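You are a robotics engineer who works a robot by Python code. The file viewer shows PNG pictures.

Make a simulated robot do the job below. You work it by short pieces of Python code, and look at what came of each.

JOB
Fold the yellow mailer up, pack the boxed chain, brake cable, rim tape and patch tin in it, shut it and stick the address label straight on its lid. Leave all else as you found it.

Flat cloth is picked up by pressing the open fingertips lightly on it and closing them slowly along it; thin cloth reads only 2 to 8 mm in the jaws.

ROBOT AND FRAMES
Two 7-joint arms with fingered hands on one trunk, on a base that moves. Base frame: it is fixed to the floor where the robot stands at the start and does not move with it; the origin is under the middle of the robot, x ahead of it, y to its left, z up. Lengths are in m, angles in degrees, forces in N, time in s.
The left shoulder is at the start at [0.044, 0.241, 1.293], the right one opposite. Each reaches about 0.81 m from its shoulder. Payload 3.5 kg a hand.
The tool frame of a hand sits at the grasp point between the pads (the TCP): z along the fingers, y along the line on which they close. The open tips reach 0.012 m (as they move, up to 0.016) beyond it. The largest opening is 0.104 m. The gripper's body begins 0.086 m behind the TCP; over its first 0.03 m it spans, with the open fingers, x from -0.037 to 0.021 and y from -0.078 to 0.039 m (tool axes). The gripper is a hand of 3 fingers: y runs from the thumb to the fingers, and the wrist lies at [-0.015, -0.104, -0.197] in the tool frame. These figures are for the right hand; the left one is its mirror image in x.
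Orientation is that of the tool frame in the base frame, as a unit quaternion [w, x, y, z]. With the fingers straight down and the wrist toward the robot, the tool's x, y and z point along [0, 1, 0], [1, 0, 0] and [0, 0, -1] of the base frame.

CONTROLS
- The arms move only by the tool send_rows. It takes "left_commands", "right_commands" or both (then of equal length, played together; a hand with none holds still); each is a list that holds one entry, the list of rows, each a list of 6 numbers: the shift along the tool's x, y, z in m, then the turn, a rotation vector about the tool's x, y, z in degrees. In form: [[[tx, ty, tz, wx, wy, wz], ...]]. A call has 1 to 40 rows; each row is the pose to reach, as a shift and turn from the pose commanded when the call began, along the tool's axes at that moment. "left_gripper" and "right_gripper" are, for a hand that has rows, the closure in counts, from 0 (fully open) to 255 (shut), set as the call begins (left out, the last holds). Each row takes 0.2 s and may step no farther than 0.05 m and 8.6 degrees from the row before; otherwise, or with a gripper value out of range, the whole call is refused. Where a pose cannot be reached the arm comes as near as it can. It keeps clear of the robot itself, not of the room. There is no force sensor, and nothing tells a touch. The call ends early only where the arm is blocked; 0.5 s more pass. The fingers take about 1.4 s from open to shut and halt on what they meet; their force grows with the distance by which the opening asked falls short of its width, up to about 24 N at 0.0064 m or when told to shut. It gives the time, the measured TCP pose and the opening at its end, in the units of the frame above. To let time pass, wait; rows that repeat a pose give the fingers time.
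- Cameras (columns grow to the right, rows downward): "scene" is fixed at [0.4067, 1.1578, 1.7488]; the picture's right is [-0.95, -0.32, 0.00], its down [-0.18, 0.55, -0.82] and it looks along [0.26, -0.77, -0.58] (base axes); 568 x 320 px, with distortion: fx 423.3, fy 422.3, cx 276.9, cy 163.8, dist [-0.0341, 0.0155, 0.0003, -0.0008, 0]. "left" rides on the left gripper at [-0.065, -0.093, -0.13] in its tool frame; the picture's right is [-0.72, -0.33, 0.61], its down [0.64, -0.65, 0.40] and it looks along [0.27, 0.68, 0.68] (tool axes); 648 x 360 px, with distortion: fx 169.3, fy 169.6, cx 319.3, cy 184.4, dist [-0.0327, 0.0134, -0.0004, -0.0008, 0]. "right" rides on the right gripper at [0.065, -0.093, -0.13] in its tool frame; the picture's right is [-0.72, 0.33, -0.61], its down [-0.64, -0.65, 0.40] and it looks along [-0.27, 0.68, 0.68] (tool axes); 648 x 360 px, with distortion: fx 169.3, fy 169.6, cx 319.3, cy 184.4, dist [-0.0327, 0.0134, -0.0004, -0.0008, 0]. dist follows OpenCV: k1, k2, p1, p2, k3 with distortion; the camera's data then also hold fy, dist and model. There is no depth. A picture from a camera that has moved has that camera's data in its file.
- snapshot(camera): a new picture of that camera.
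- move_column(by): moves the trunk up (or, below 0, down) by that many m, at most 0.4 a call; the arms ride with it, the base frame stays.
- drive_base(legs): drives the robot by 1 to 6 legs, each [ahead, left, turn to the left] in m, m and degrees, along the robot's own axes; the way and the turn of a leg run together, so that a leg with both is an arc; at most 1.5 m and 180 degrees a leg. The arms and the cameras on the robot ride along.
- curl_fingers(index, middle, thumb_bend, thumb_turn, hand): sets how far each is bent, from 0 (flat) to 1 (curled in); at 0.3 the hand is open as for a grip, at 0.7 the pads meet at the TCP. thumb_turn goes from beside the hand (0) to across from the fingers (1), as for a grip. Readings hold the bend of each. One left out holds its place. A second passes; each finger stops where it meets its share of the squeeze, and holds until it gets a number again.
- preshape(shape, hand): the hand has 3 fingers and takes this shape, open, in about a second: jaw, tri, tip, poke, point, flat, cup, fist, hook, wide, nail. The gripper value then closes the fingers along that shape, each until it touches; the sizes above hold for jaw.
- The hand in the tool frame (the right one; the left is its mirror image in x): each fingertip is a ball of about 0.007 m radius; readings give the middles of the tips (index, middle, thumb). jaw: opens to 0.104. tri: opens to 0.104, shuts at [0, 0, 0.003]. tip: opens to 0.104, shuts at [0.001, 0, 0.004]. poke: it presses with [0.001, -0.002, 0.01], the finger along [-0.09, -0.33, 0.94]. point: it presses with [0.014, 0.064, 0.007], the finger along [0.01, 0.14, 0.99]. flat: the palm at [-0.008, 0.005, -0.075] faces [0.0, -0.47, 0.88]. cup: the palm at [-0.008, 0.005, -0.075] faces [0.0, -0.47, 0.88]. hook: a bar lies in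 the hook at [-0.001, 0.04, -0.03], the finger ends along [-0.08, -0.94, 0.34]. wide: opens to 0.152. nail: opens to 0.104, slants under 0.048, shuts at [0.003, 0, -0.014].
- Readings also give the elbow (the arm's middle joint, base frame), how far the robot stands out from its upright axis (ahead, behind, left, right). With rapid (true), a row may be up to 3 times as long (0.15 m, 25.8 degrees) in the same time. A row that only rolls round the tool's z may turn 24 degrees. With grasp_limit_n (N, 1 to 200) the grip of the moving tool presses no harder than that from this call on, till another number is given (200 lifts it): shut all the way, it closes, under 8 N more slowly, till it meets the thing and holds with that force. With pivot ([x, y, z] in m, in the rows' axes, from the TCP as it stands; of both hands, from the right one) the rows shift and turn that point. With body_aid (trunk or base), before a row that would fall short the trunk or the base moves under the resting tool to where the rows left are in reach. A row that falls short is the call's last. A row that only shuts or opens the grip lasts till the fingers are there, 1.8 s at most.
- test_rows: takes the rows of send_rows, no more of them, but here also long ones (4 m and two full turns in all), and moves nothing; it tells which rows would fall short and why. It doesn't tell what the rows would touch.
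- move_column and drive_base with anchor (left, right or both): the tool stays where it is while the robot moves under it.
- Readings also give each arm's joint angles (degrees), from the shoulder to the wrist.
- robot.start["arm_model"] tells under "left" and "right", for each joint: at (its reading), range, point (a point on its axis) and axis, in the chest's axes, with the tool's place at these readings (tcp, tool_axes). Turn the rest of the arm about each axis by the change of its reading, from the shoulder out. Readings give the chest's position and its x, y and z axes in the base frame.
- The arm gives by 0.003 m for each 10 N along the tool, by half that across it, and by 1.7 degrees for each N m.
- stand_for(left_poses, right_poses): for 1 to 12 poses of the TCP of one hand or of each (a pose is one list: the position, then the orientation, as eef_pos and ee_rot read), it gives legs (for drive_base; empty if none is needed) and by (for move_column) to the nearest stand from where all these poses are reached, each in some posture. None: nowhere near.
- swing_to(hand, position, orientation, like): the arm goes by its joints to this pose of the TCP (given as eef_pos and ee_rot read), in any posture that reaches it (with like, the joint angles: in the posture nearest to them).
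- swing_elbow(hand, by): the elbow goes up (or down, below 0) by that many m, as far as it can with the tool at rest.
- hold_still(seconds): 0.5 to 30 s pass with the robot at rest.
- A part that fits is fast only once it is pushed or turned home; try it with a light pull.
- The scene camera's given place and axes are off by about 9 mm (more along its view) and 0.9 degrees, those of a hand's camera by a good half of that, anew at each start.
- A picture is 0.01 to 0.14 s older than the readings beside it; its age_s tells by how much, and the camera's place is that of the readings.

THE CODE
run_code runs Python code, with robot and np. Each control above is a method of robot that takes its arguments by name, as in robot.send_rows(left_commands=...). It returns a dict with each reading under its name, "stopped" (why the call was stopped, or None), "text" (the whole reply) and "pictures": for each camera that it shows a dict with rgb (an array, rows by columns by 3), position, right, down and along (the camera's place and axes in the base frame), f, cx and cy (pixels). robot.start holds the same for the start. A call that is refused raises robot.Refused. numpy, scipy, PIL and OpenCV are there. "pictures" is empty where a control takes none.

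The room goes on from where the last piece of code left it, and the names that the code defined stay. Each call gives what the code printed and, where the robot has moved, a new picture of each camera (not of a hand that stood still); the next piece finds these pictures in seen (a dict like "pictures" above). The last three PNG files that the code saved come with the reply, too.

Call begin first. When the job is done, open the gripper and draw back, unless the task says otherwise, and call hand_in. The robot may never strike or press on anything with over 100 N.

Request:
begin()

```text
The code runs in /workdir/runs/start0.
time_s: 0.0
left_eef_pos: [0.45, 0.231, 1.0686]
left_ee_rot: [0.001, 0.707, 0.707, 0.0]
left_finger_gap: 0.1039
left_shape: jaw
left_bend: [0.3, 0.3, 0.3, 0.97]
left_fingertips: [[-0.0055, 0.0582, 0.0029], [0.0112, 0.0592, 0.0041], [0.0005, -0.0591, 0.0022]]
left_joint angles: [29.0, 15.0, -7.8, 128.8, 14.1, -114.0, 16.8]
left_elbow: [0.1957, 0.3173, 1.0392]
right_eef_pos: [0.4341, -0.1883, 1.0543]
right_ee_rot: [0.0, 0.707, 0.707, 0.0]
right_finger_gap: 0.1036
right_shape: jaw
right_bend: [0.3, 0.3, 0.3, 0.97]
right_fingertips: [[0.0058, 0.0584, 0.0028], [-0.0105, 0.0591, 0.0041], [0.0002, -0.0598, 0.0025]]
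right_joint angles: [24.9, 5.3, -11.1, 131.9, 2.1, -115.2, 13.0]
right_elbow: [0.1812, -0.2624, 1.0233]
trunk travel left (down, up): [-0.389, 0.365]
robot x, y, heading: [0.0005, 0.0012, -0.0]
stands out: [0.526, 0.24, 0.374, 0.317]
chest position: [0.0243, 0.0005, 1.2959]
chest axes: [[0.9977, 0.0, -0.0674], [0.0, 1.0, 0.0], [0.0674, 0.0, 0.9977]]
at 0 s; pictures: scene, right, left
```

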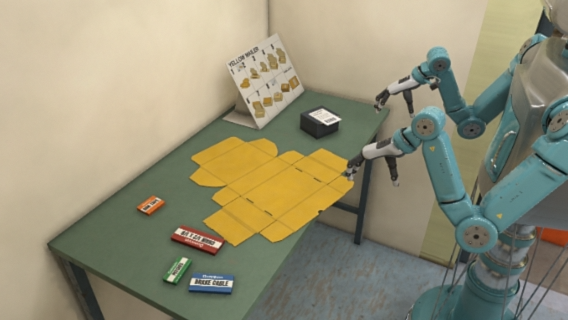

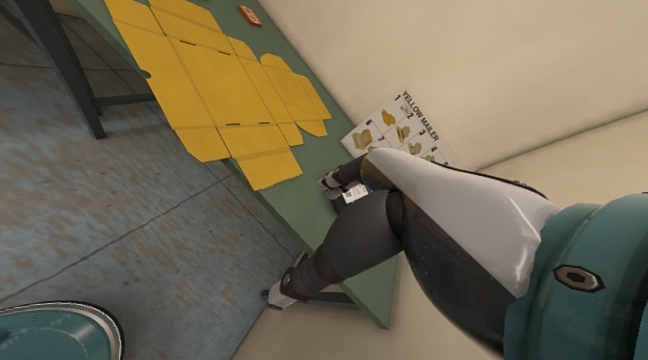

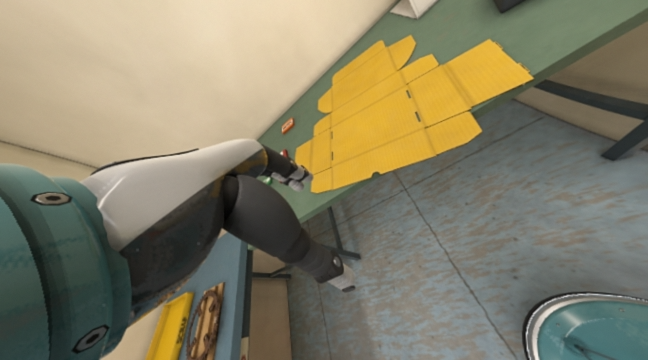

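```python
import numpy as np, cv2, json
from PIL import Image
print(robot.start.keys())
print(robot.start['arm_model'])
P=robot.start['pictures']
for k,v in P.items():
    print(k,{a:(b if a!='rgb' else b.shape) for a,b in v.items()})
def up(img,name,s=3,box=None):
    if box is not None: img=img[box[1]:box[3],box[0]:box[2]]
    Image.fromarray(cv2.resize(img,None,fx=s,fy=s,interpolation=cv2.INTER_CUBIC)).save(name)
up(P['scene']['rgb'],'a.png',3)
up(P['scene']['rgb'],'b.png',8,(215,25,360,150))
up(P['left']['rgb'],'c.png',4,(260,0,580,220))
print([m for m in dir(robot) if not m.startswith('_')])
```

```text
dict_keys(['stopped', 'text', 'time_s', 'left_eef_pos', 'left_ee_rot', 'left_finger_gap', 'left_shape', 'left_bend', 'left_fingertips', 'left_joint angles', 'left_elbow', 'right_eef_pos', 'right_ee_rot', 'right_finger_gap', 'right_shape', 'right_bend', 'right_fingertips', 'right_joint angles', 'right_elbow', 'trunk travel left (down, up)', 'robot x, y, heading', 'stands out', 'chest position', 'chest axes', 'pictures', 'arm_model'])
{'left': {'at': [28.99, 15.01, -7.8, 128.81, 14.14, -114.02, 16.83], 'range': [[-66.0, 170.0], [-23.0, 147.0], [-147.0, 147.0], [2.0, 144.0], [-164.0, 164.0], [-115.0, 115.0], [-172.0, 172.0]], 'point': [[0.02, 0.1735, 0.0], [0.02, 0.2405, 0.0], [0.0624, 0.264, -0.0764], [0.1866, 0.3149, -0.2419], [0.2482, 0.2947, -0.1743], [0.323, 0.2447, -0.0078], [0.359, 0.2447, -0.0494]], 'axis': [[0.0, -1.0, 0.0], [0.8747, 0.0, 0.4847], [-0.4682, -0.259, 0.8448], [0.0057, -0.957, -0.2902], [-0.3951, 0.2644, -0.8798], [-0.2189, -0.9572, -0.1894], [-0.6542, -0.0001, 0.7563]], 'slides': [False, False, False, False, False, False, False], 'tcp': [0.4404, 0.2296, -0.1976], 'tool_axes': [[-0.0001, 1.0, 0.0], [0.9977, 0.0001, 0.0673], [0.0673, 0.0, -0.9977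]]}, 'right': {'at': [24.87, 5.25, -11.1, 131.89, 2.13, -115.17, 13.01], 'range': [[-66.0, 170.0], [-23.0, 147.0], [-147.0, 147.0], [2.0, 144.0], [-164.0, 164.0], [-115.0, 115.0], [-172.0, 172.0]], 'point': [[0.02, -0.1735, 0.0], [0.02, -0.2405, 0.0], [0.0579, -0.2488, -0.0817], [0.1721, -0.2626, -0.2611], [0.2329, -0.2427, -0.1928], [0.3065, -0.2042, -0.0227], [0.3425, -0.2041, -0.0643]], 'axis': [[0.0, -1.0, 0.0], [-0.9073, 0.0, -0.4205], [0.4187, -0.0916, -0.9035], [0.1369, -0.9772, 0.1625], [0.3887, 0.2039, 0.8985], [0.1706, -0.9743, 0.1472], [0.6542, 0.0003, -0.7563]], 'slides': [False, False, False, False, False, False, False], 'tcp': [0.424, -0.189, -0.2124], 'tool_axes': [[-0.0004, 1.0, 0.0001], [0.9977, 0.0004, 0.0673], [0.0673, 0.0001, -0.9977]]}}
scene {'position': array([0.4067, 1.1578, 1.7488]), 'right': array([-0.9475, -0.3198,  0.    ]), 'down': array([-0.184 ,  0.5452, -0.8179]), 'along': array([ 0.2615, -0.7749, -0.5754]), 'f': 423.3, 'cx': 276.9, 'cy': 163.8, 'fy': 422.3, 'dist': array([-0.0341,  0.0155,  0.0003, -0.0008,  0.    ]), 'model': 'radial', 'age_s': 0.02, 'rgb': (320, 568, 3)}
right {'position': array([ 0.3396, -0.1236,  1.1842]), 'right': array([ 0.3274, -0.7193,  0.6127]), 'down': array([-0.6528, -0.641 , -0.4036]), 'along': array([ 0.6831, -0.2679, -0.6795]), 'f': 169.3, 'cx': 319.3, 'cy': 184.4, 'fy': 169.6, 'dist': array([-0.0327,  0.0134, -0.0004, -0.0008,  0.    ]), 'model': 'radial', 'age_s': 0.022, 'rgb': (360, 648, 3)}
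left {'position': array([0.3571, 0.1648, 1.1956]), 'right': array([-0.3261, -0.7203, -0.6122]), 'down': array([-0.6529,  0.64  , -0.4052]), 'along': array([ 0.6836,  0.2675, -0.679 ]), 'f': 169.3, 'cx': 319.3, 'cy': 184.4, 'fy': 169.6, 'dist': array([-0.0327,  0.0134, -0.0004, -0.0008,  0.    ]), 'model': 'radial', 'age_s': 0.028, 'rgb': (360, 648, 3)}
['Refused', 'start']
at 0 s; pictures: a.png, b.png, c.png
```

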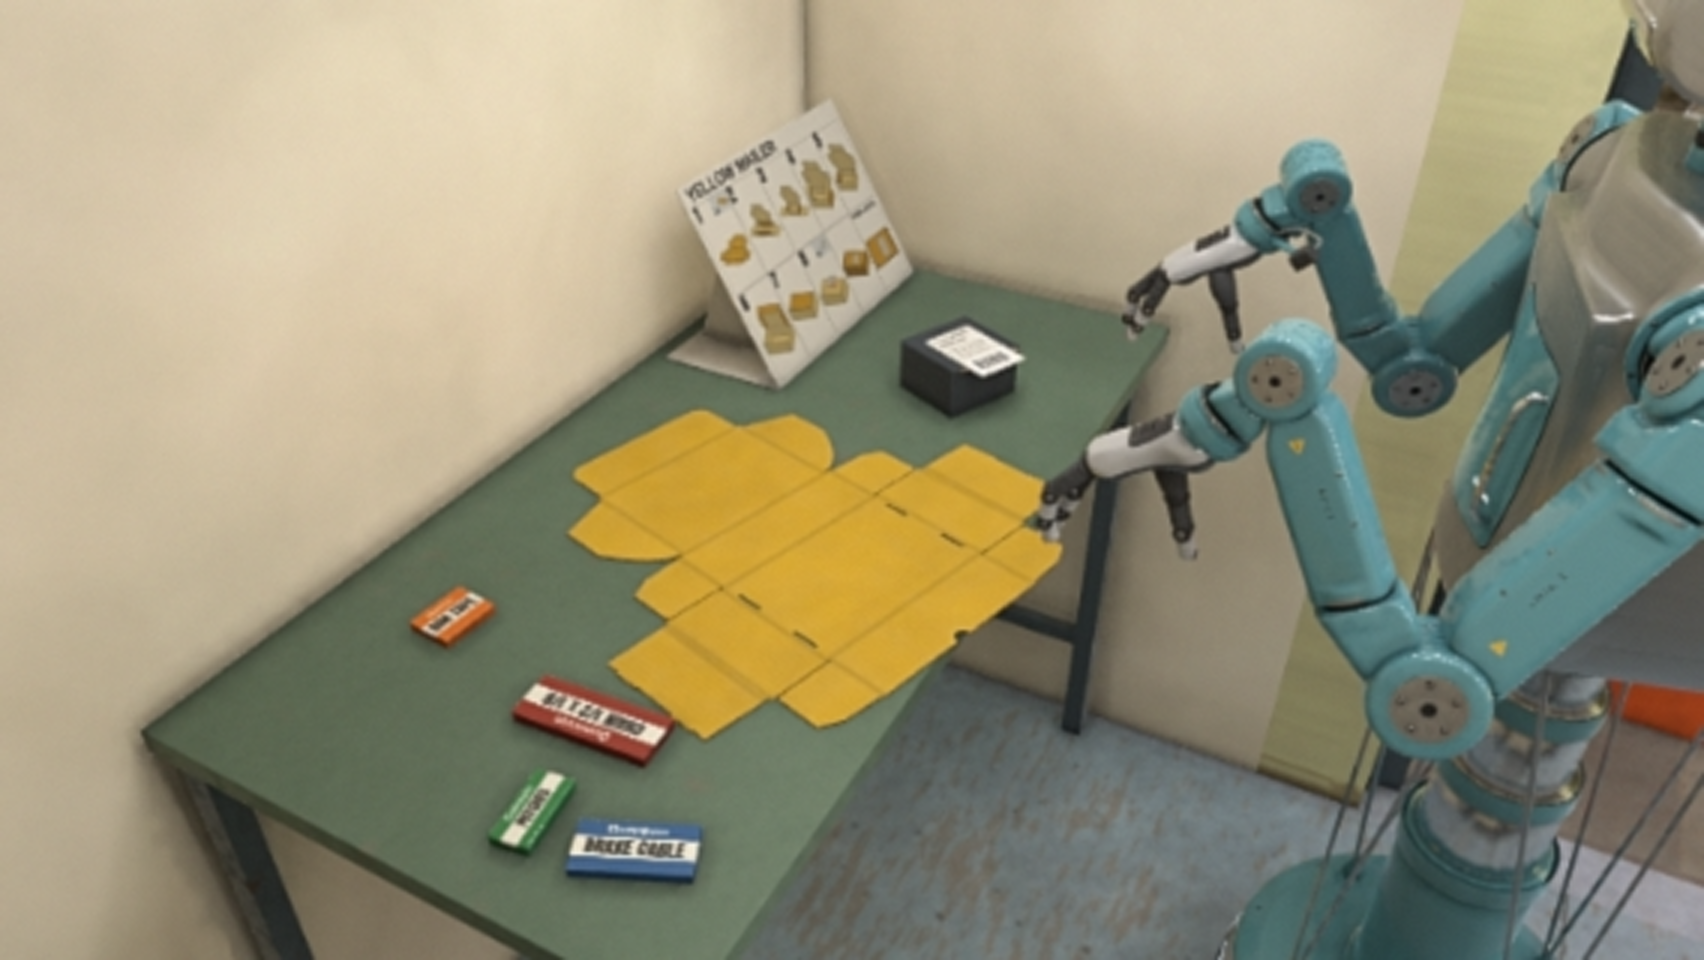

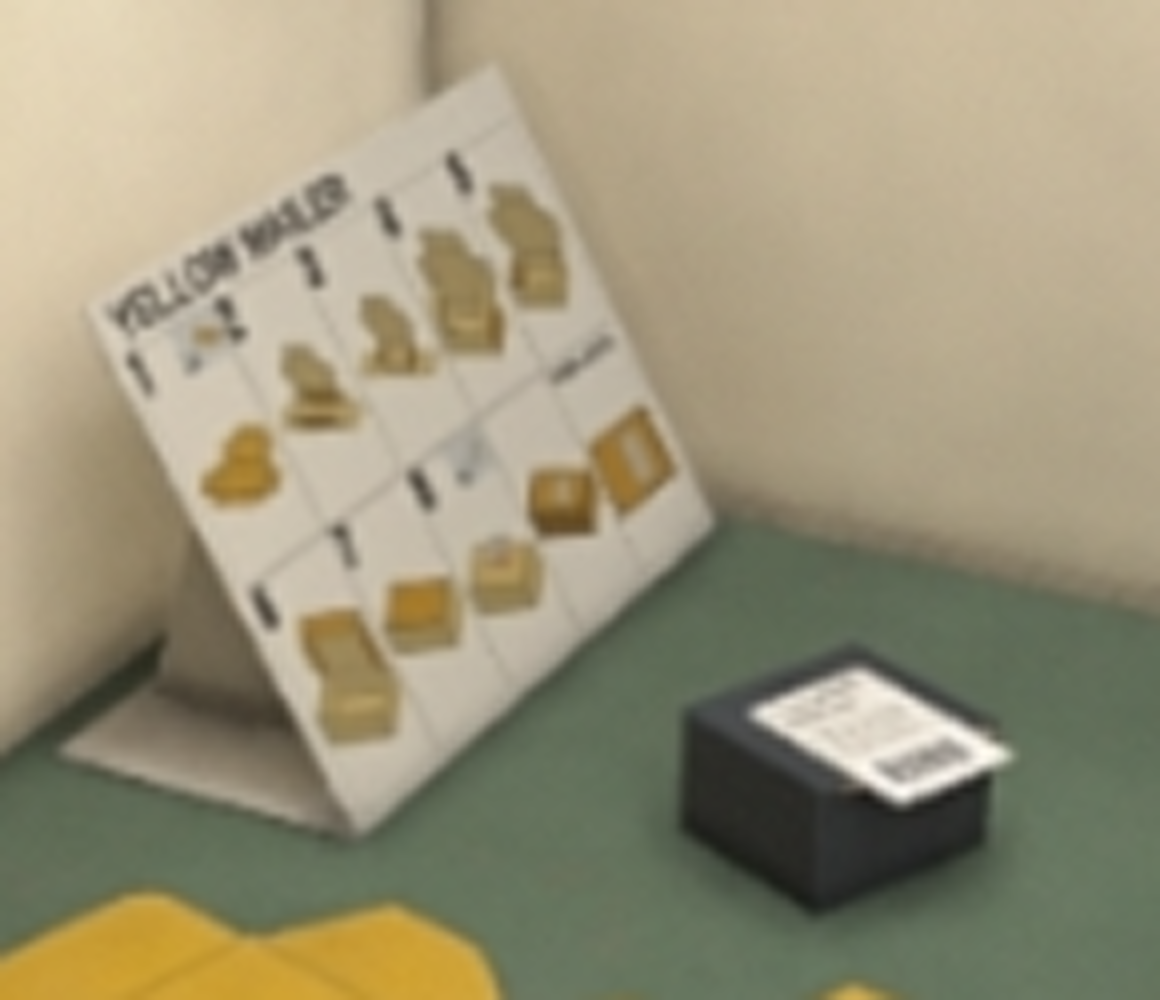

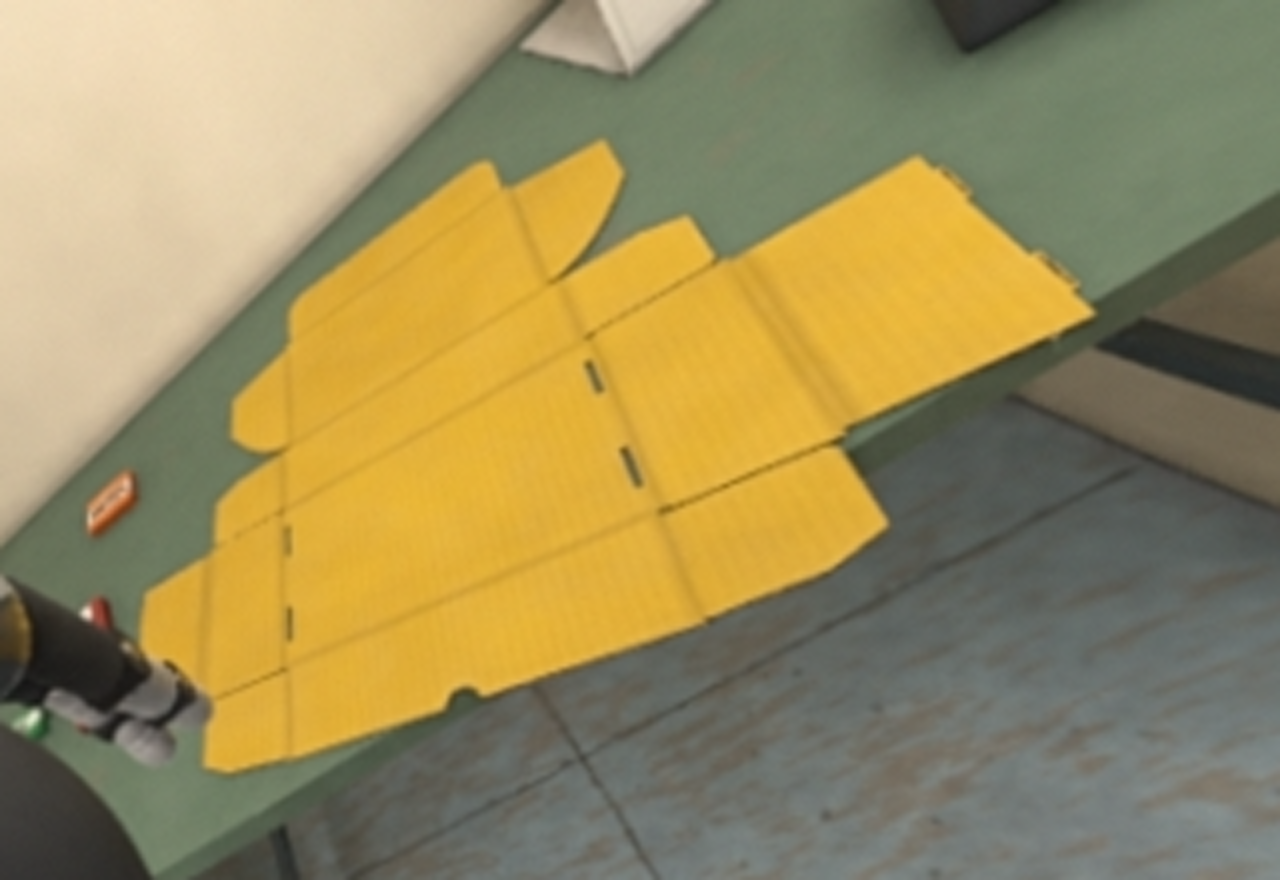

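```python
lib = r'''
import numpy as np, cv2
from PIL import Image
from scipy.spatial.transform import Rotation as Rot, Slerp
np.set_printoptions(precision=4,suppress=True,linewidth=160)
def A(*a): return np.array(a,float)
def unit(v): v=np.array(v,float); return v/np.linalg.norm(v)
def K(c): return np.array([[c['f'],0,c['cx']],[0,c.get('fy',c['f']),c['cy']],[0,0,1.]])
def CR(c):
    M=np.stack([c['right'],c['down'],c['along']],1).astype(float)
    u,s,vt=np.linalg.svd(M); return u@vt
def ray(c,uv):
    p=cv2.undistortPoints(np.array(uv,float).reshape(1,1,2),K(c),np.array(c['dist'],float))[0,0]
    d=CR(c)@np.array([p[0],p[1],1.]); return np.array(c['position'],float),d/np.linalg.norm(d)
def onz(c,uv,z):
    o,d=ray(c,uv); return o+d*(z-o[2])/d[2]
def onplane(c,uv,p,n):
    o,d=ray(c,uv); n=np.array(n,float); return o+d*((np.array(p)-o)@n)/(d@n)
def proj(c,P):
    P=np.array(P,float); sh=P.shape; X=(P.reshape(-1,3)-np.array(c['position']))@CR(c)
    z=np.maximum(X[:,2],1e-4); x=X[:,0]/z; y=X[:,1]/z
    k1,k2,p1,p2,k3=c['dist']; r2=x*x+y*y; f=1+k1*r2+k2*r2*r2+k3*r2**3
    xd=x*f+2*p1*x*y+p2*(r2+2*x*x); yd=y*f+p1*(r2+2*y*y)+2*p2*x*y
    uv=np.stack([c['f']*xd+c['cx'],c.get('fy',c['f'])*yd+c['cy']],1)
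    uv[(X[:,2]<1e-3)|(r2>9)]=-1e4
    return uv.reshape(sh[:-1]+(2,))
def tri(obs):
    M=np.zeros((3,3));b=np.zeros(3);rs=[ray(c,uv) for c,uv in obs]
    for o,d in rs:
        Q=np.eye(3)-np.outer(d,d);M+=Q;b+=Q@o
    p=np.linalg.solve(M,b)
    return p,np.array([np.linalg.norm(np.cross(p-o,d)) for o,d in rs])
def up(img,name,s=3,box=None,grid=0):
    if isinstance(img,dict): img=img['rgb']
    x0=y0=0
    if box is not None: img=img[box[1]:box[3],box[0]:box[2]];x0,y0=box[:2]
    im=cv2.resize(np.ascontiguousarray(img),None,fx=s,fy=s,interpolation=cv2.INTER_CUBIC)
    if grid:
        for x in range((x0//grid+1)*grid,x0+img.shape[1],grid):
            X=int((x-x0+.5)*s);cv2.line(im,(X,0),(X,12),(255,0,0),1);cv2.putText(im,str(x),(X+2,22),0,.4,(255,0,0),1)
        for y in range((y0//grid+1)*grid,y0+img.shape[0],grid):
            Y=int((y-y0+.5)*s);cv2.line(im,(0,Y),(12,Y),(255,0,0),1);cv2.putText(im,str(y),(14,Y+4),0,.4,(255,0,0),1)
    Image.fromarray(im).save(name)
def planeview(c,o,ex,ey,xr,yr,res=0.0005):
    xs=np.arange(xr[0],xr[1],res);ys=np.arange(yr[0],yr[1],res)
    X,Y=np.meshgrid(xs,ys)
    Pw=np.array(o)+X[...,None]*np.array(ex)+Y[...,None]*np.array(ey)
    uv=proj(c,Pw).astype(np.float32)
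    return cv2.remap(np.ascontiguousarray(c['rgb']),uv[...,0],uv[...,1],cv2.INTER_CUBIC)
def ortho(c,z,xr,yr,name=None,res=0.0006,g=0.05):
    # top view: up = +x, left = +y
    im=planeview(c,(xr[1],yr[1],z),(0,-1,0),(-1,0,0),(0,yr[1]-yr[0]),(0,xr[1]-xr[0]),res)
    if g:
        ov=im.copy()
        for x in np.arange(np.ceil(xr[0]/g)*g,xr[1],g):
            r=int(round((xr[1]-x)/res));cv2.line(ov,(0,r),(im.shape[1],r),(0,0,255),1);cv2.putText(im,'%.2f'%x,(2,r-2),0,.45,(255,0,0),1);cv2.putText(ov,'%.2f'%x,(2,r-2),0,.45,(255,0,0),1)
        for y in np.arange(np.ceil(yr[0]/g)*g,yr[1],g):
            q=int(round((yr[1]-y)/res));cv2.line(ov,(q,0),(q,im.shape[0]),(0,0,255),1);cv2.putText(im,'%.2f'%y,(q+2,12),0,.45,(255,0,0),1);cv2.putText(ov,'%.2f'%y,(q+2,12),0,.45,(255,0,0),1)
        im=cv2.addWeighted(im,.75,ov,.25,0)
    if name: Image.fromarray(im).save(name)
    return im
def q2R(q): return Rot.from_quat([q[1],q[2],q[3],q[0]]).as_matrix()
def R2q(R): q=Rot.from_matrix(R).as_quat(); return [float(q[3]),float(q[0]),float(q[1]),float(q[2])]
def Rax(ax,deg): return Rot.from_rotvec(unit(ax)*np.radians(deg)).as_matrix()
def Rx(d): return Rax((1,0,0),d)
def Ry(d): return Rax((0,1,0),d)
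def Rz(d): return Rax((0,0,1),d)
RD=np.array([[0,1,0],[1,0,0],[0,0,-1.]])
def Rzy(z,y):
    z=unit(z);y=np.array(y,float);y=unit(y-z*(y@z));return np.stack([np.cross(y,z),y,z],1)
'''
open('lib.py','w').write(lib); exec(lib)
P0=robot.start['pictures']
up(P0['right'],'a.png',4,(90,0,370,220),20)
up(P0['left'],'b.png',4,(260,0,580,220),20)
up(P0['scene'],'c.png',6,(170,120,370,260),20)
```

```text
at 0 s; pictures: a.png, b.png, c.png
```

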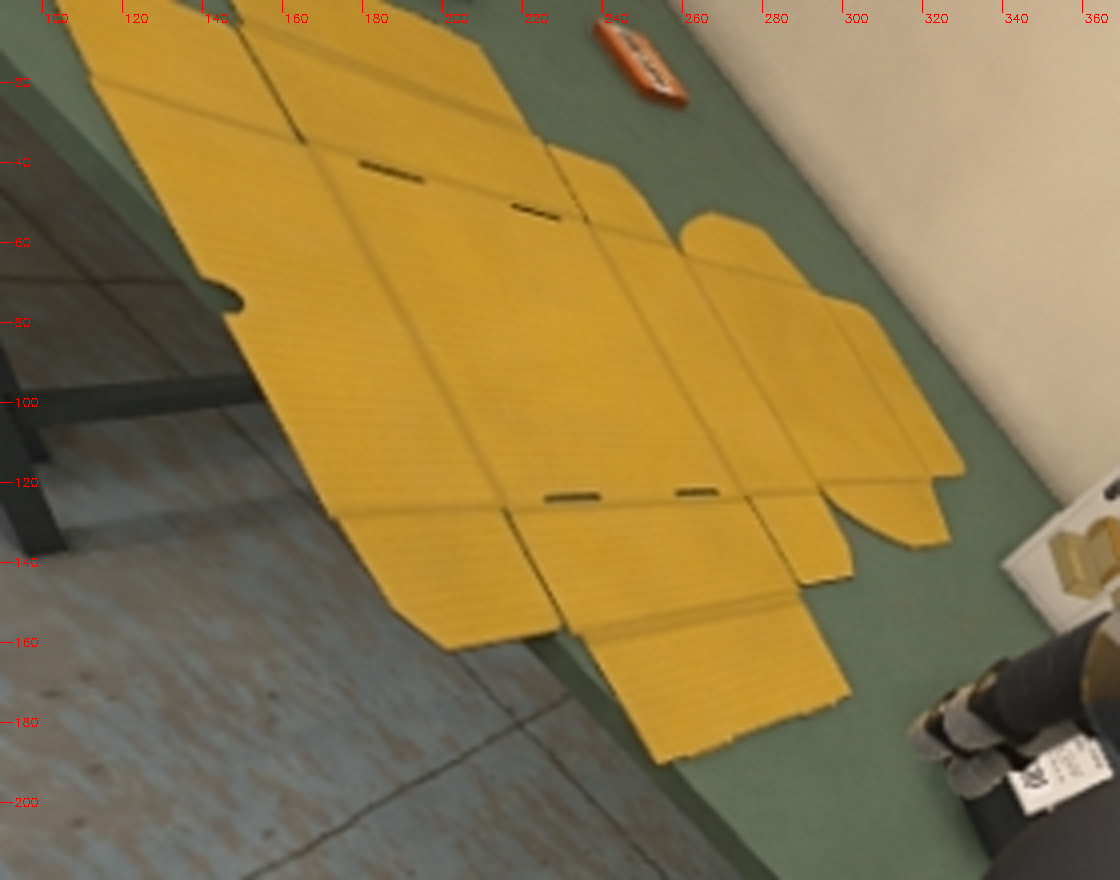

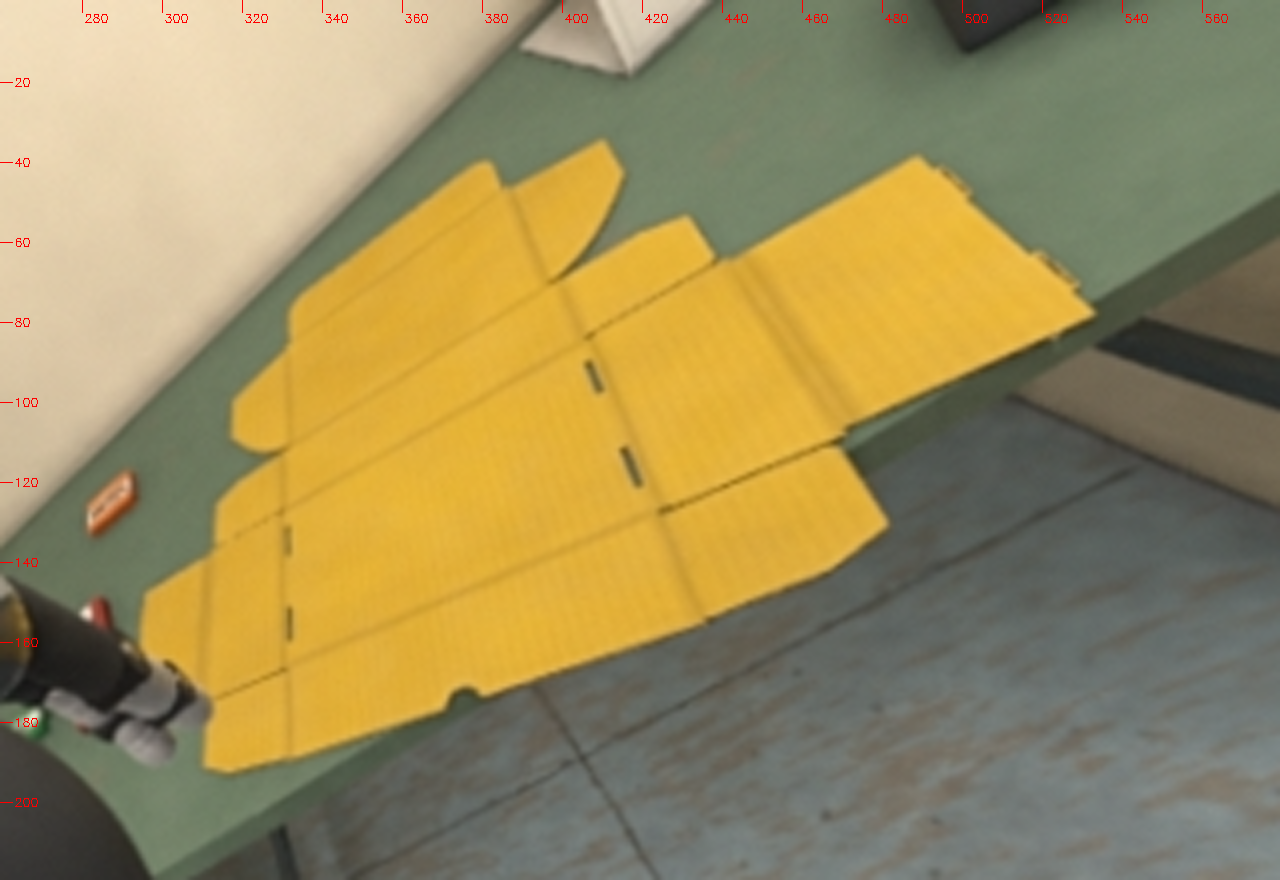

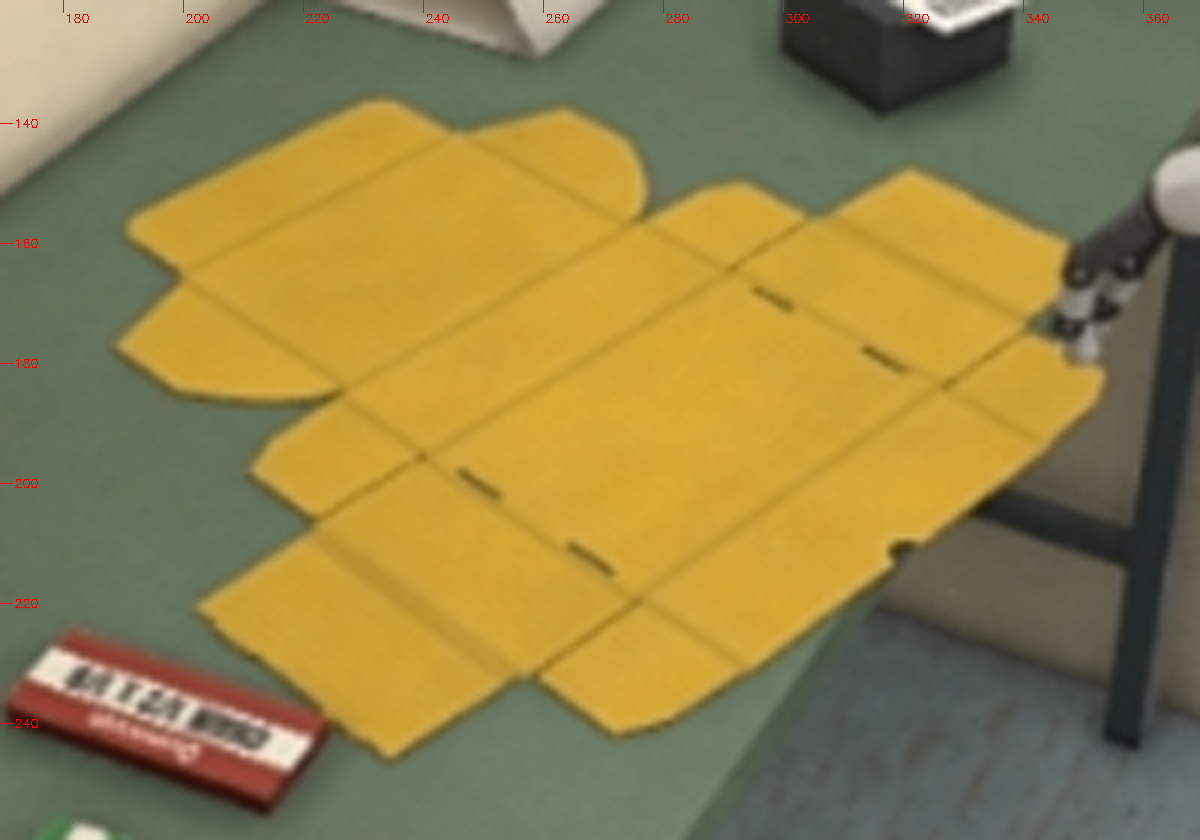

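```python
def px(X,Y,s,x0,y0): return (x0+(X+.5)/s-.5,y0+(Y+.5)/s-.5)
r=lambda X,Y:(P0['right'],px(X,Y,4,90,0)); l=lambda X,Y:(P0['left'],px(X,Y,4,260,0)); s=lambda X,Y:(P0['scene'],px(X,Y,6,170,120))
pts={'FL':[r(305,144),l(287,668),s(638,601)],'FR':[r(505,508),l(661,512),s(944,388)],'BL':[r(588,223),l(282,509),s(424,457)],'BR':[r(748,497),l(586,337),s(733,267)]}
for k,o in pts.items():
    print(k,tri(o),tri(o[:2]))
```

```text
FL (array([0.7153, 0.2412, 0.8533]), array([0.0106, 0.0063, 0.0046])) (array([0.7059, 0.2374, 0.8591]), array([0.008, 0.008]))
FR (array([0.6058, 0.0191, 0.8553]), array([0.011 , 0.0059, 0.0052])) (array([0.6009, 0.0196, 0.8577]), array([0.0083, 0.0083]))
BL (array([0.8655, 0.1691, 0.8533]), array([0.0116, 0.0077, 0.004 ])) (array([0.8542, 0.1668, 0.8585]), array([0.0093, 0.0093]))
BR (array([ 0.756 , -0.0547,  0.855 ]), array([0.0118, 0.0066, 0.0053])) (array([ 0.7522, -0.0534,  0.8549]), array([0.0091, 0.0091]))
at 0 s; pictures: none, as the robot has not moved
```

```python
ortho(P0['scene'],0.855,(0.4,1.3),(-0.7,0.8),'a.png',res=0.001,g=0.1)
ortho(P0['left'],0.855,(0.45,1.15),(-0.3,0.5),'b.png',res=0.0007)
ortho(P0['right'],0.855,(0.45,1.15),(-0.3,0.5),'c.png',res=0.0007)
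```

```text
at 0 s; pictures: a.png, b.png, c.png
```

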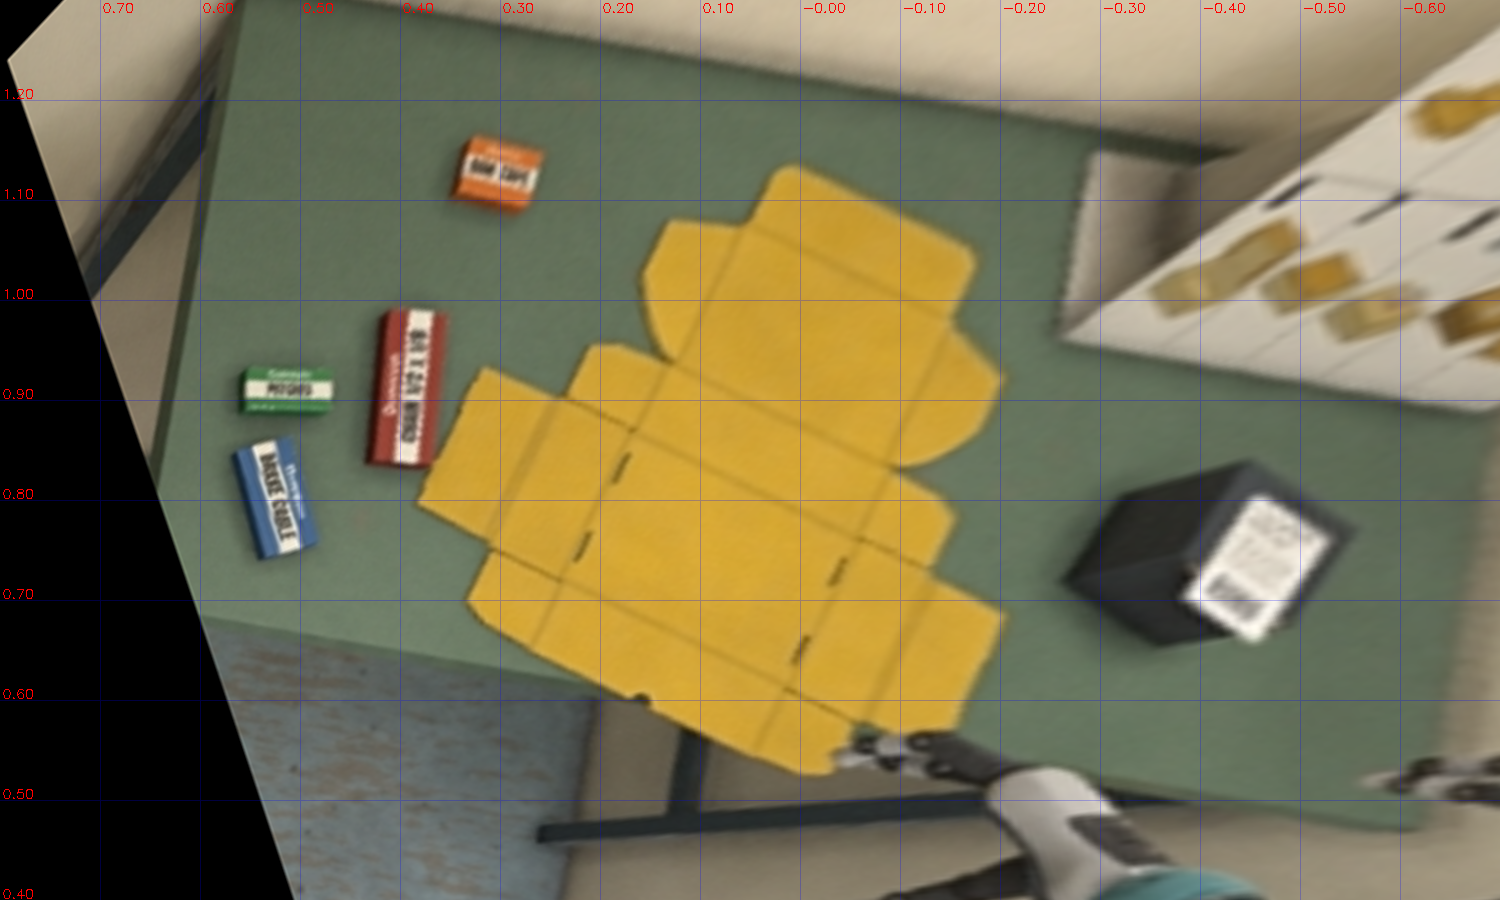

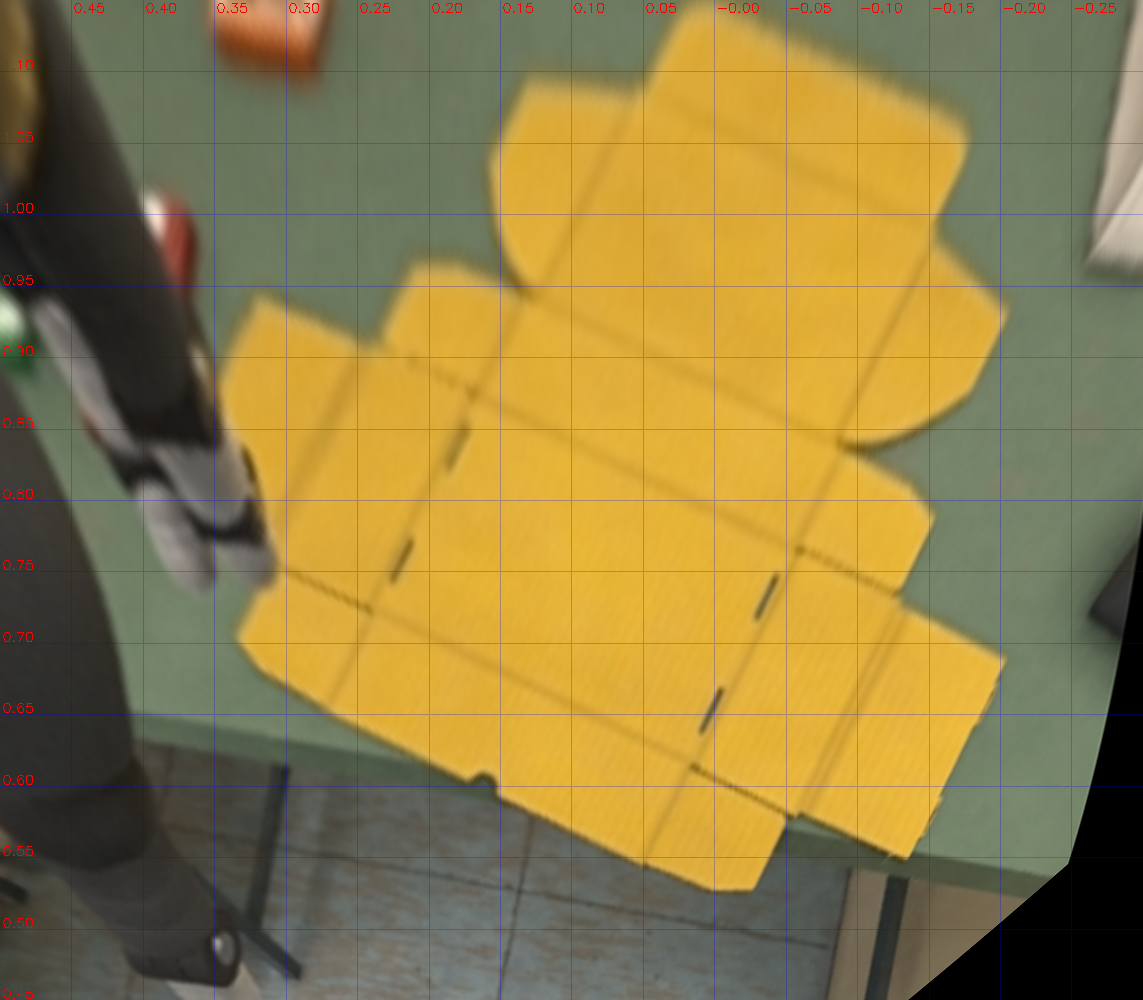

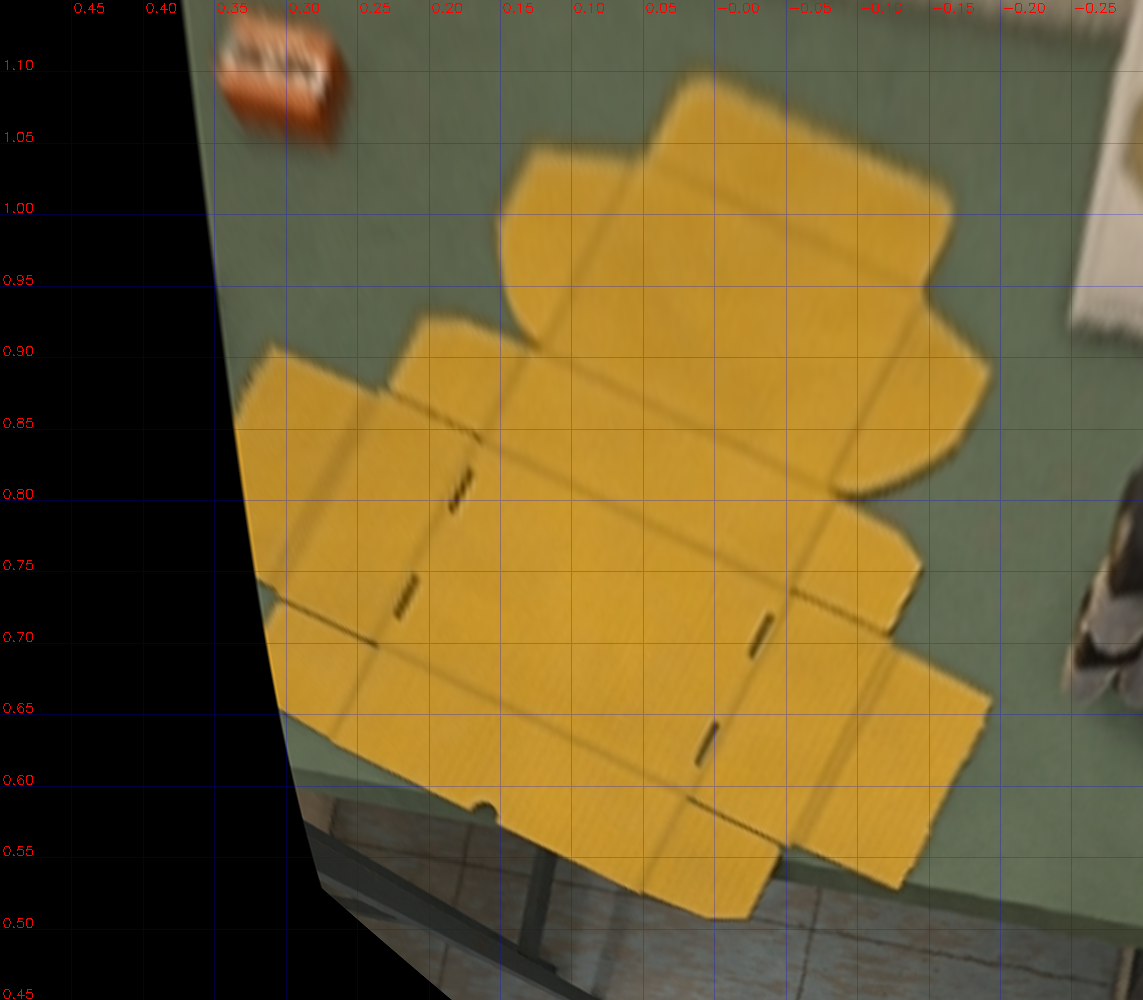

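```python
lib2 = r'''
import time, pickle, os
ST={'S':None}; CMD={}; LOG=[]
def meas(h): S=ST['S']; return np.array(S[h+'_eef_pos'],float),q2R(S[h+'_ee_rot'])
def sync(*hs):
    for h in (hs or ('left','right')): CMD[h]=meas(h)
def upd(r):
    if 'left_eef_pos' in r:
        ST['S']=r
    if r.get('stopped'): print('STOPPED:',r['stopped'])
    return r
def stat(*hs):
    S=ST['S']
    for h in (hs or ('left','right')):
        p,R=meas(h);pc,Rc=CMD[h]
        print(h,'p',p,'err mm',((p-pc)*1000).round(1),'ang %.1f'%np.degrees(Rot.from_matrix(Rc.T@R).magnitude()),'gap',S.get(h+'_finger_gap'),S.get(h+'_shape'),'j',S[h+'_joint angles'],'elb',S[h+'_elbow'])
def interp(p0,R0,p1,R1,n):
    rv=Rot.from_matrix(R0.T@R1).as_rotvec()
    return [(p0+(p1-p0)*t,R0@Rot.from_rotvec(rv*t).as_matrix()) for t in np.arange(1,n+1)/n]
def nsteps(a,b,step,astep):
    return max(1,int(np.ceil(np.linalg.norm(b[0]-a[0])/step-1e-6)),int(np.ceil(np.degrees(Rot.from_matrix(a[1].T@b[1]).magnitude())/astep-1e-6)))
def torows(h,poses,base=None):
    p0,R0=base or CMD[h]
    return [[float(x) for x in np.r_[R0.T@(p-p0),np.degrees(Rot.from_matrix(R0.T@R).as_rotvec())]] for p,R in poses]
def dens(paths,step,astep):
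    # paths: {hand:[(p,R),...]} all of equal length
    out={h:[] for h in paths};cur={h:CMD[h] for h in paths}
    N=len(next(iter(paths.values())))
    for i in range(N):
        tg={}
        for h in paths:
            w=paths[h][i]
            if w is None: w=cur[h]
            tg[h]=(np.array(w[0],float) if w[0] is not None else cur[h][0], w[1] if w[1] is not None else cur[h][1])
        n=max(nsteps(cur[h],tg[h],step,astep) for h in paths)
        for h in paths: out[h]+=interp(*cur[h],*tg[h],n);cur[h]=tg[h]
    return out
def run(left=None,right=None,step=0.03,astep=7,lg=None,rg=None,hold=0,**kw):
    paths={h:v for h,v in (('left',left),('right',right)) if v is not None}
    D=dens(paths,step,astep)
    for h in D: D[h]+=[D[h][-1]]*hold
    n=len(next(iter(D.values())));r=None
    for i in range(0,n,40):
        a=dict(kw)
        for h in D:
            a[h+'_commands']=[torows(h,D[h][i:i+40])]
            g=lg if h=='left' else rg
            if g is not None and i==0: a[h+'_gripper']=int(g)
        r=upd(robot.send_rows(**a))
        if r.get('stopped'):
            print(r['text'][:600]); sync(*D.keys()); ST['ok']=False; return r
        for h in D: CMD[h]=D[h][min(i+39,n-1)]
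    ST['ok']=True
    return r
def mv(h,p=None,R=None,g=None,**kw):
    return run(**{h:[(p,R)],('lg' if h=='left' else 'rg'):g},**kw)
def rel(h,d,**kw): return mv(h,CMD[h][0]+np.array(d,float),**kw)
def grip(h,g,n=1,**kw): return mv(h,g=g,hold=n-1,**kw)
def test(h,poses):
    r=robot.test_rows(**{h+'_commands':[torows(h,poses)]}); print(r['text'][:700]); return r
def swing(h,p,R,like=None):
    a=dict(hand=h,position=[float(x) for x in p],orientation=R2q(R))
    if like is not None: a['like']=[float(x) for x in like]
    r=upd(robot.swing_to(**a))
    pm,Rm=meas(h)
    CMD[h]=(np.array(p,float),R) if (not r.get('stopped') and np.linalg.norm(pm-p)<0.003) else (pm,Rm)
    return r
def drive(legs,**kw):
    r=upd(robot.drive_base(legs=[[float(x) for x in l] for l in legs],**kw));sync();print('base',r['robot x, y, heading']);return r
def driveto(x,y,hd,**kw):
    X,Y,H=ST['S']['robot x, y, heading'];d=Rz(-H)@A(x-X,y-Y,0)
    legs=[]
    if np.hypot(d[0],d[1])>0.003: legs.append([d[0],d[1],0])
    if abs(hd-H)>0.3: legs.append([0,0,hd-H])
    return drive(legs,**kw)
def column(by,**kw):
    r=upd(robot.move_column(by=float(by),**kw));sync();print('chest',r['chest position'],r['chest axes'][0],r['trunk travel left (down, up)']);return r
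def shape(h,s): return upd(robot.preshape(shape=s,hand=h))
def curl(h,**kw): return upd(robot.curl_fingers(hand=h,**kw))
def wait(s): return upd(robot.hold_still(seconds=s))
def tips(h):
    p,R=meas(h); return p+np.array(ST['S'][h+'_fingertips'])@R.T
SN=[]
def snap(cam):
    r=robot.snapshot(camera=cam);c=dict(r['pictures'][cam]);c['cam']=cam
    if cam!='scene':
        S=r if cam+'_eef_pos' in r else ST['S']
        c['tp']=np.array(S[cam+'_eef_pos']);c['tR']=q2R(S[cam+'_ee_rot']);c['tips']=np.array(S[cam+'_fingertips'])
    c['id']=len(SN);SN.append(c);return c
CAMP={'right':A(0.065,-0.093,-0.13),'left':A(-0.065,-0.093,-0.13)}
CAMR={}
for h in ('left','right'):
    c=robot.start['pictures'][h];CAMR[h]=q2R(robot.start[h+'_ee_rot']).T@CR(c)
def campose(h,pos,along,down):
    z=unit(along);y=np.array(down,float);y=unit(y-z*(y@z));Rc=np.stack([np.cross(y,z),y,z],1)
    R=Rc@CAMR[h].T;return np.array(pos)-R@CAMP[h],R
def pq(p,R): return [float(x) for x in p]+R2q(R)
'''
open('lib2.py','w').write(lib2); exec(lib2)
upd(robot.start); sync()
for h in ('left','right'):
    c=robot.start['pictures'][h];p,R=meas(h);print(R.T@(c['position']-p),CAMR[h])
print(tri([(P0['scene'],(277,33)),(P0['right'],(470,130))]))
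print(tri([(P0['scene'],(226,63)),(P0['right'],(404,88))]))
print(onz(P0['scene'],(260,129),0.855),onz(P0['scene'],(305,90),0.855))
up(P0['right'],'a.png',4,(320,60,500,220),20)
```

```text
[-0.0664 -0.0927 -0.127 ] [[-0.7195  0.6405  0.2685]
 [-0.327  -0.6535  0.6827]
 [ 0.6127  0.4034  0.6796]]
[ 0.0647 -0.0945 -0.1299] [[-0.7193 -0.641  -0.2679]
 [ 0.3274 -0.6528  0.6831]
 [-0.6127  0.4036  0.6795]]
(array([ 0.9635, -0.495 ,  1.188 ]), array([0.0013, 0.0013]))
(array([ 1.11  , -0.2921,  1.1059]), array([0.0071, 0.0071]))
[ 0.9601 -0.2623  0.855 ] [ 0.8838 -0.6858  0.855 ]
at 0 s; pictures: a.png
```

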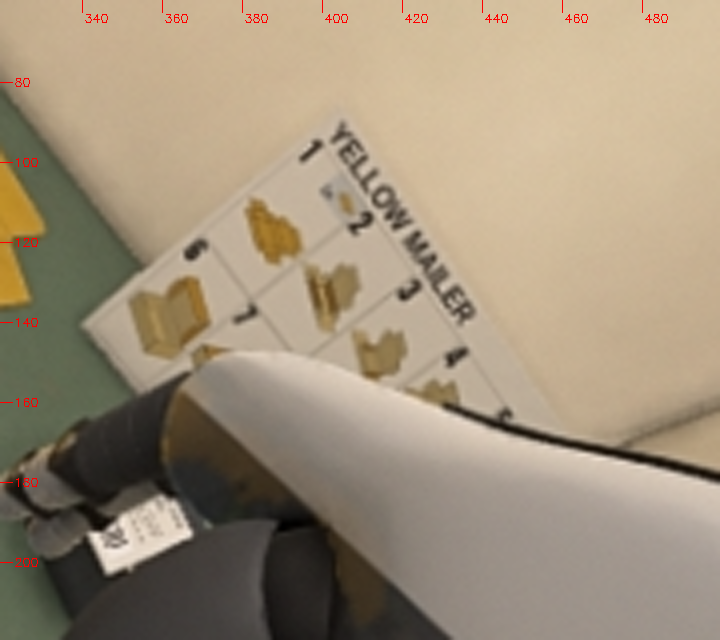

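```python
for c in ('left','right','scene'): snap(c)
r=driveto(0.20,-0.08,-10); print(r['text'])
for c in ('left','right','scene'): snap(c)
for c in SN:
    if c['cam']!='scene': print(c['cam'],c['tR'].T@(c['position']-c['tp']))
```

```text
base [0.1949, -0.0845, -9.9]
time_s: 2.6
left_eef_pos: [0.6829, 0.065, 1.0685]
left_ee_rot: [0.0, 0.766, 0.642, 0.001]
left_finger_gap: 0.1039
left_shape: jaw
left_bend: [0.3, 0.3, 0.3, 0.97]
left_fingertips: [[-0.0055, 0.0582, 0.0029], [0.0112, 0.0592, 0.0041], [0.0005, -0.0591, 0.0022]]
left_joint angles: [29.0, 15.0, -7.8, 128.8, 14.1, -114.0, 16.8]
left_elbow: [0.444, 0.1957, 1.0396]
right_eef_pos: [0.5925, -0.3439, 1.054]
right_ee_rot: [0.0, 0.767, 0.642, 0.001]
right_finger_gap: 0.1036
right_shape: jaw
right_bend: [0.3, 0.3, 0.3, 0.97]
right_fingertips: [[0.0058, 0.0584, 0.0028], [-0.0105, 0.0591, 0.0041], [0.0002, -0.0598, 0.0025]]
right_joint angles: [24.9, 5.2, -11.1, 131.9, 2.1, -115.2, 13.0]
right_elbow: [0.3276, -0.3689, 1.025]
trunk travel left (down, up): [-0.389, 0.365]
robot x, y, heading: [0.1949, -0.0845, -9.9]
stands out: [0.527, 0.24, 0.374, 0.317]
chest position: [0.2218, -0.0868, 1.2952]
chest axes: [[0.9822, -0.1753, -0.0676], [0.1757, 0.9844, 0.0001], [0.0666, -0.012, 0.9977]]
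left [-0.0664 -0.0927 -0.127 ]
right [ 0.0647 -0.0945 -0.1299]
left [-0.0645 -0.0949 -0.1288]
right [ 0.0642 -0.0939 -0.1307]
at 3 s; pictures: scene, right, left
```

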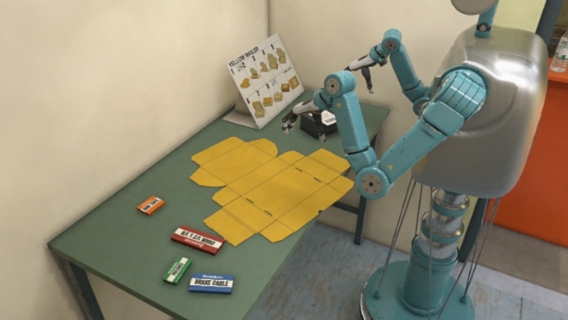

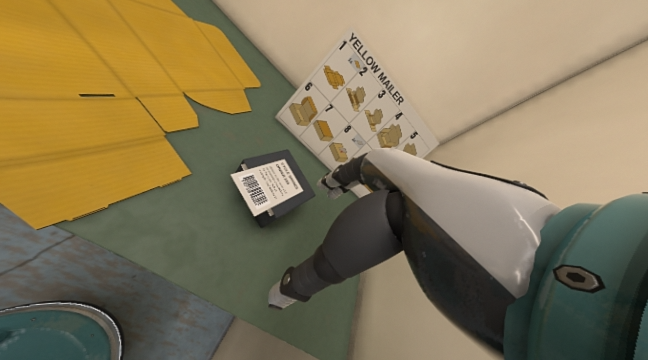

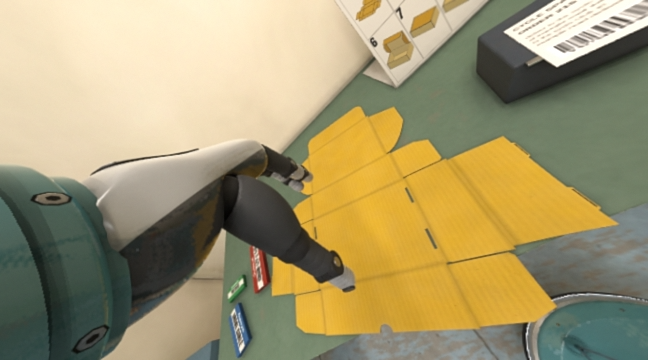

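```python
def lookpose(h,pos,target,uv,Rpref):
    d=unit(np.array(target)-pos); v=CAMR[h]@unit([(uv[0]-319.3)/169.3,(uv[1]-184.4)/169.6,1])
    w=Rpref@v; ax=np.cross(w,d); R=Rax(ax,np.degrees(np.arctan2(np.linalg.norm(ax),w@d)))@Rpref
    return np.array(pos)-R@CAMP[h],R
c0=A(0.96,-0.262,0.855); cu=unit(A(0.884,-0.686,0.855)-c0); cv_=A(1.11,-0.29,1.106)-c0; cv_=unit(cv_-cu*(cv_@cu)); cn=np.cross(cu,cv_)
print(cu,cv_,cn)
def handpts(h,p,R):
    m=1 if h=='right' else -1
    return p+np.array([[0,0.07,0.01],[0,-0.068,0.01],[0,0.07,-0.04],[0,0.04,-0.1],[-0.015*m,-0.104,-0.197]])@R.T
for uu in (0.08,0.21,0.33):
    t=c0+cu*uu+cv_*0.14
    p,R=lookpose('right',t+cn*0.19,t,(215,150),Rz(-35)@RD)
    print(p,R[:,2],R[:,1],(handpts('right',p,R)-c0)@cn,handpts('right',p,R)[:,2])
    test('right',[(p,R)])
```

```text
[-0.1764 -0.9843  0.    ] [ 0.5113 -0.0917  0.8545] [-0.8411  0.1508  0.5195]
[ 0.9412 -0.4417  0.9776] [ 0.3921 -0.0817 -0.9163] [ 0.736  -0.5697  0.3657] [0.0082 0.0792 0.0491 0.1136 0.271 ] [0.994  0.9436 1.0399 1.0839 1.1176]
right hand would fall short: row 1 (row 1: the arm is stretched; short by 0.025 m and 2.0 degrees; the last pose is in reach with the trunk moved by -0.15 m; with body_aid the robot looks for a place from which the rows are in reach)
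right fingertips at the last pose, as now bent (base frame): [[0.988, -0.47, 0.997], [0.979, -0.484, 0.993], [0.898, -0.408, 0.954]]
[ 0.9183 -0.5697  0.9776] [ 0.3921 -0.0817 -0.9163] [ 0.736  -0.5697  0.3657] [0.0082 0.0792 0.0491 0.1136 0.271 ] [0.994  0.9436 1.0399 1.0839 1.1176]
right hand would fall short: row 1 (row 1: the arm is stretched; short by 0.031 m and 3.0 degrees; the last pose is in reach with the trunk moved by -0.2 m; with body_aid the robot looks for a place from which the rows are in reach)
right fingertips at the last pose, as now bent (base frame): [[0.965, -0.598, 0.997], [0.956, -0.612, 0.994], [0.875, -0.536, 0.954]]
[ 0.8971 -0.6878  0.9776] [ 0.3921 -0.0817 -0.9163] [ 0.736  -0.5697  0.3657] [0.0082 0.0792 0.0491 0.1136 0.271 ] [0.994  0.9436 1.0399 1.0839 1.1176]
right hand would fall short: row 1 (row 1: the arm is stretched; short by 0.064 m and 4.0 degrees; the last pose is in reach with the trunk moved by -0.15 m; with body_aid the robot looks for a place from which the rows are in reach)
right fingertips at the last pose, as now bent (base frame): [[0.944, -0.716, 0.997], [0.935, -0.731, 0.994], [0.854, -0.654, 0.954]]
at 3 s; pictures: scene
```

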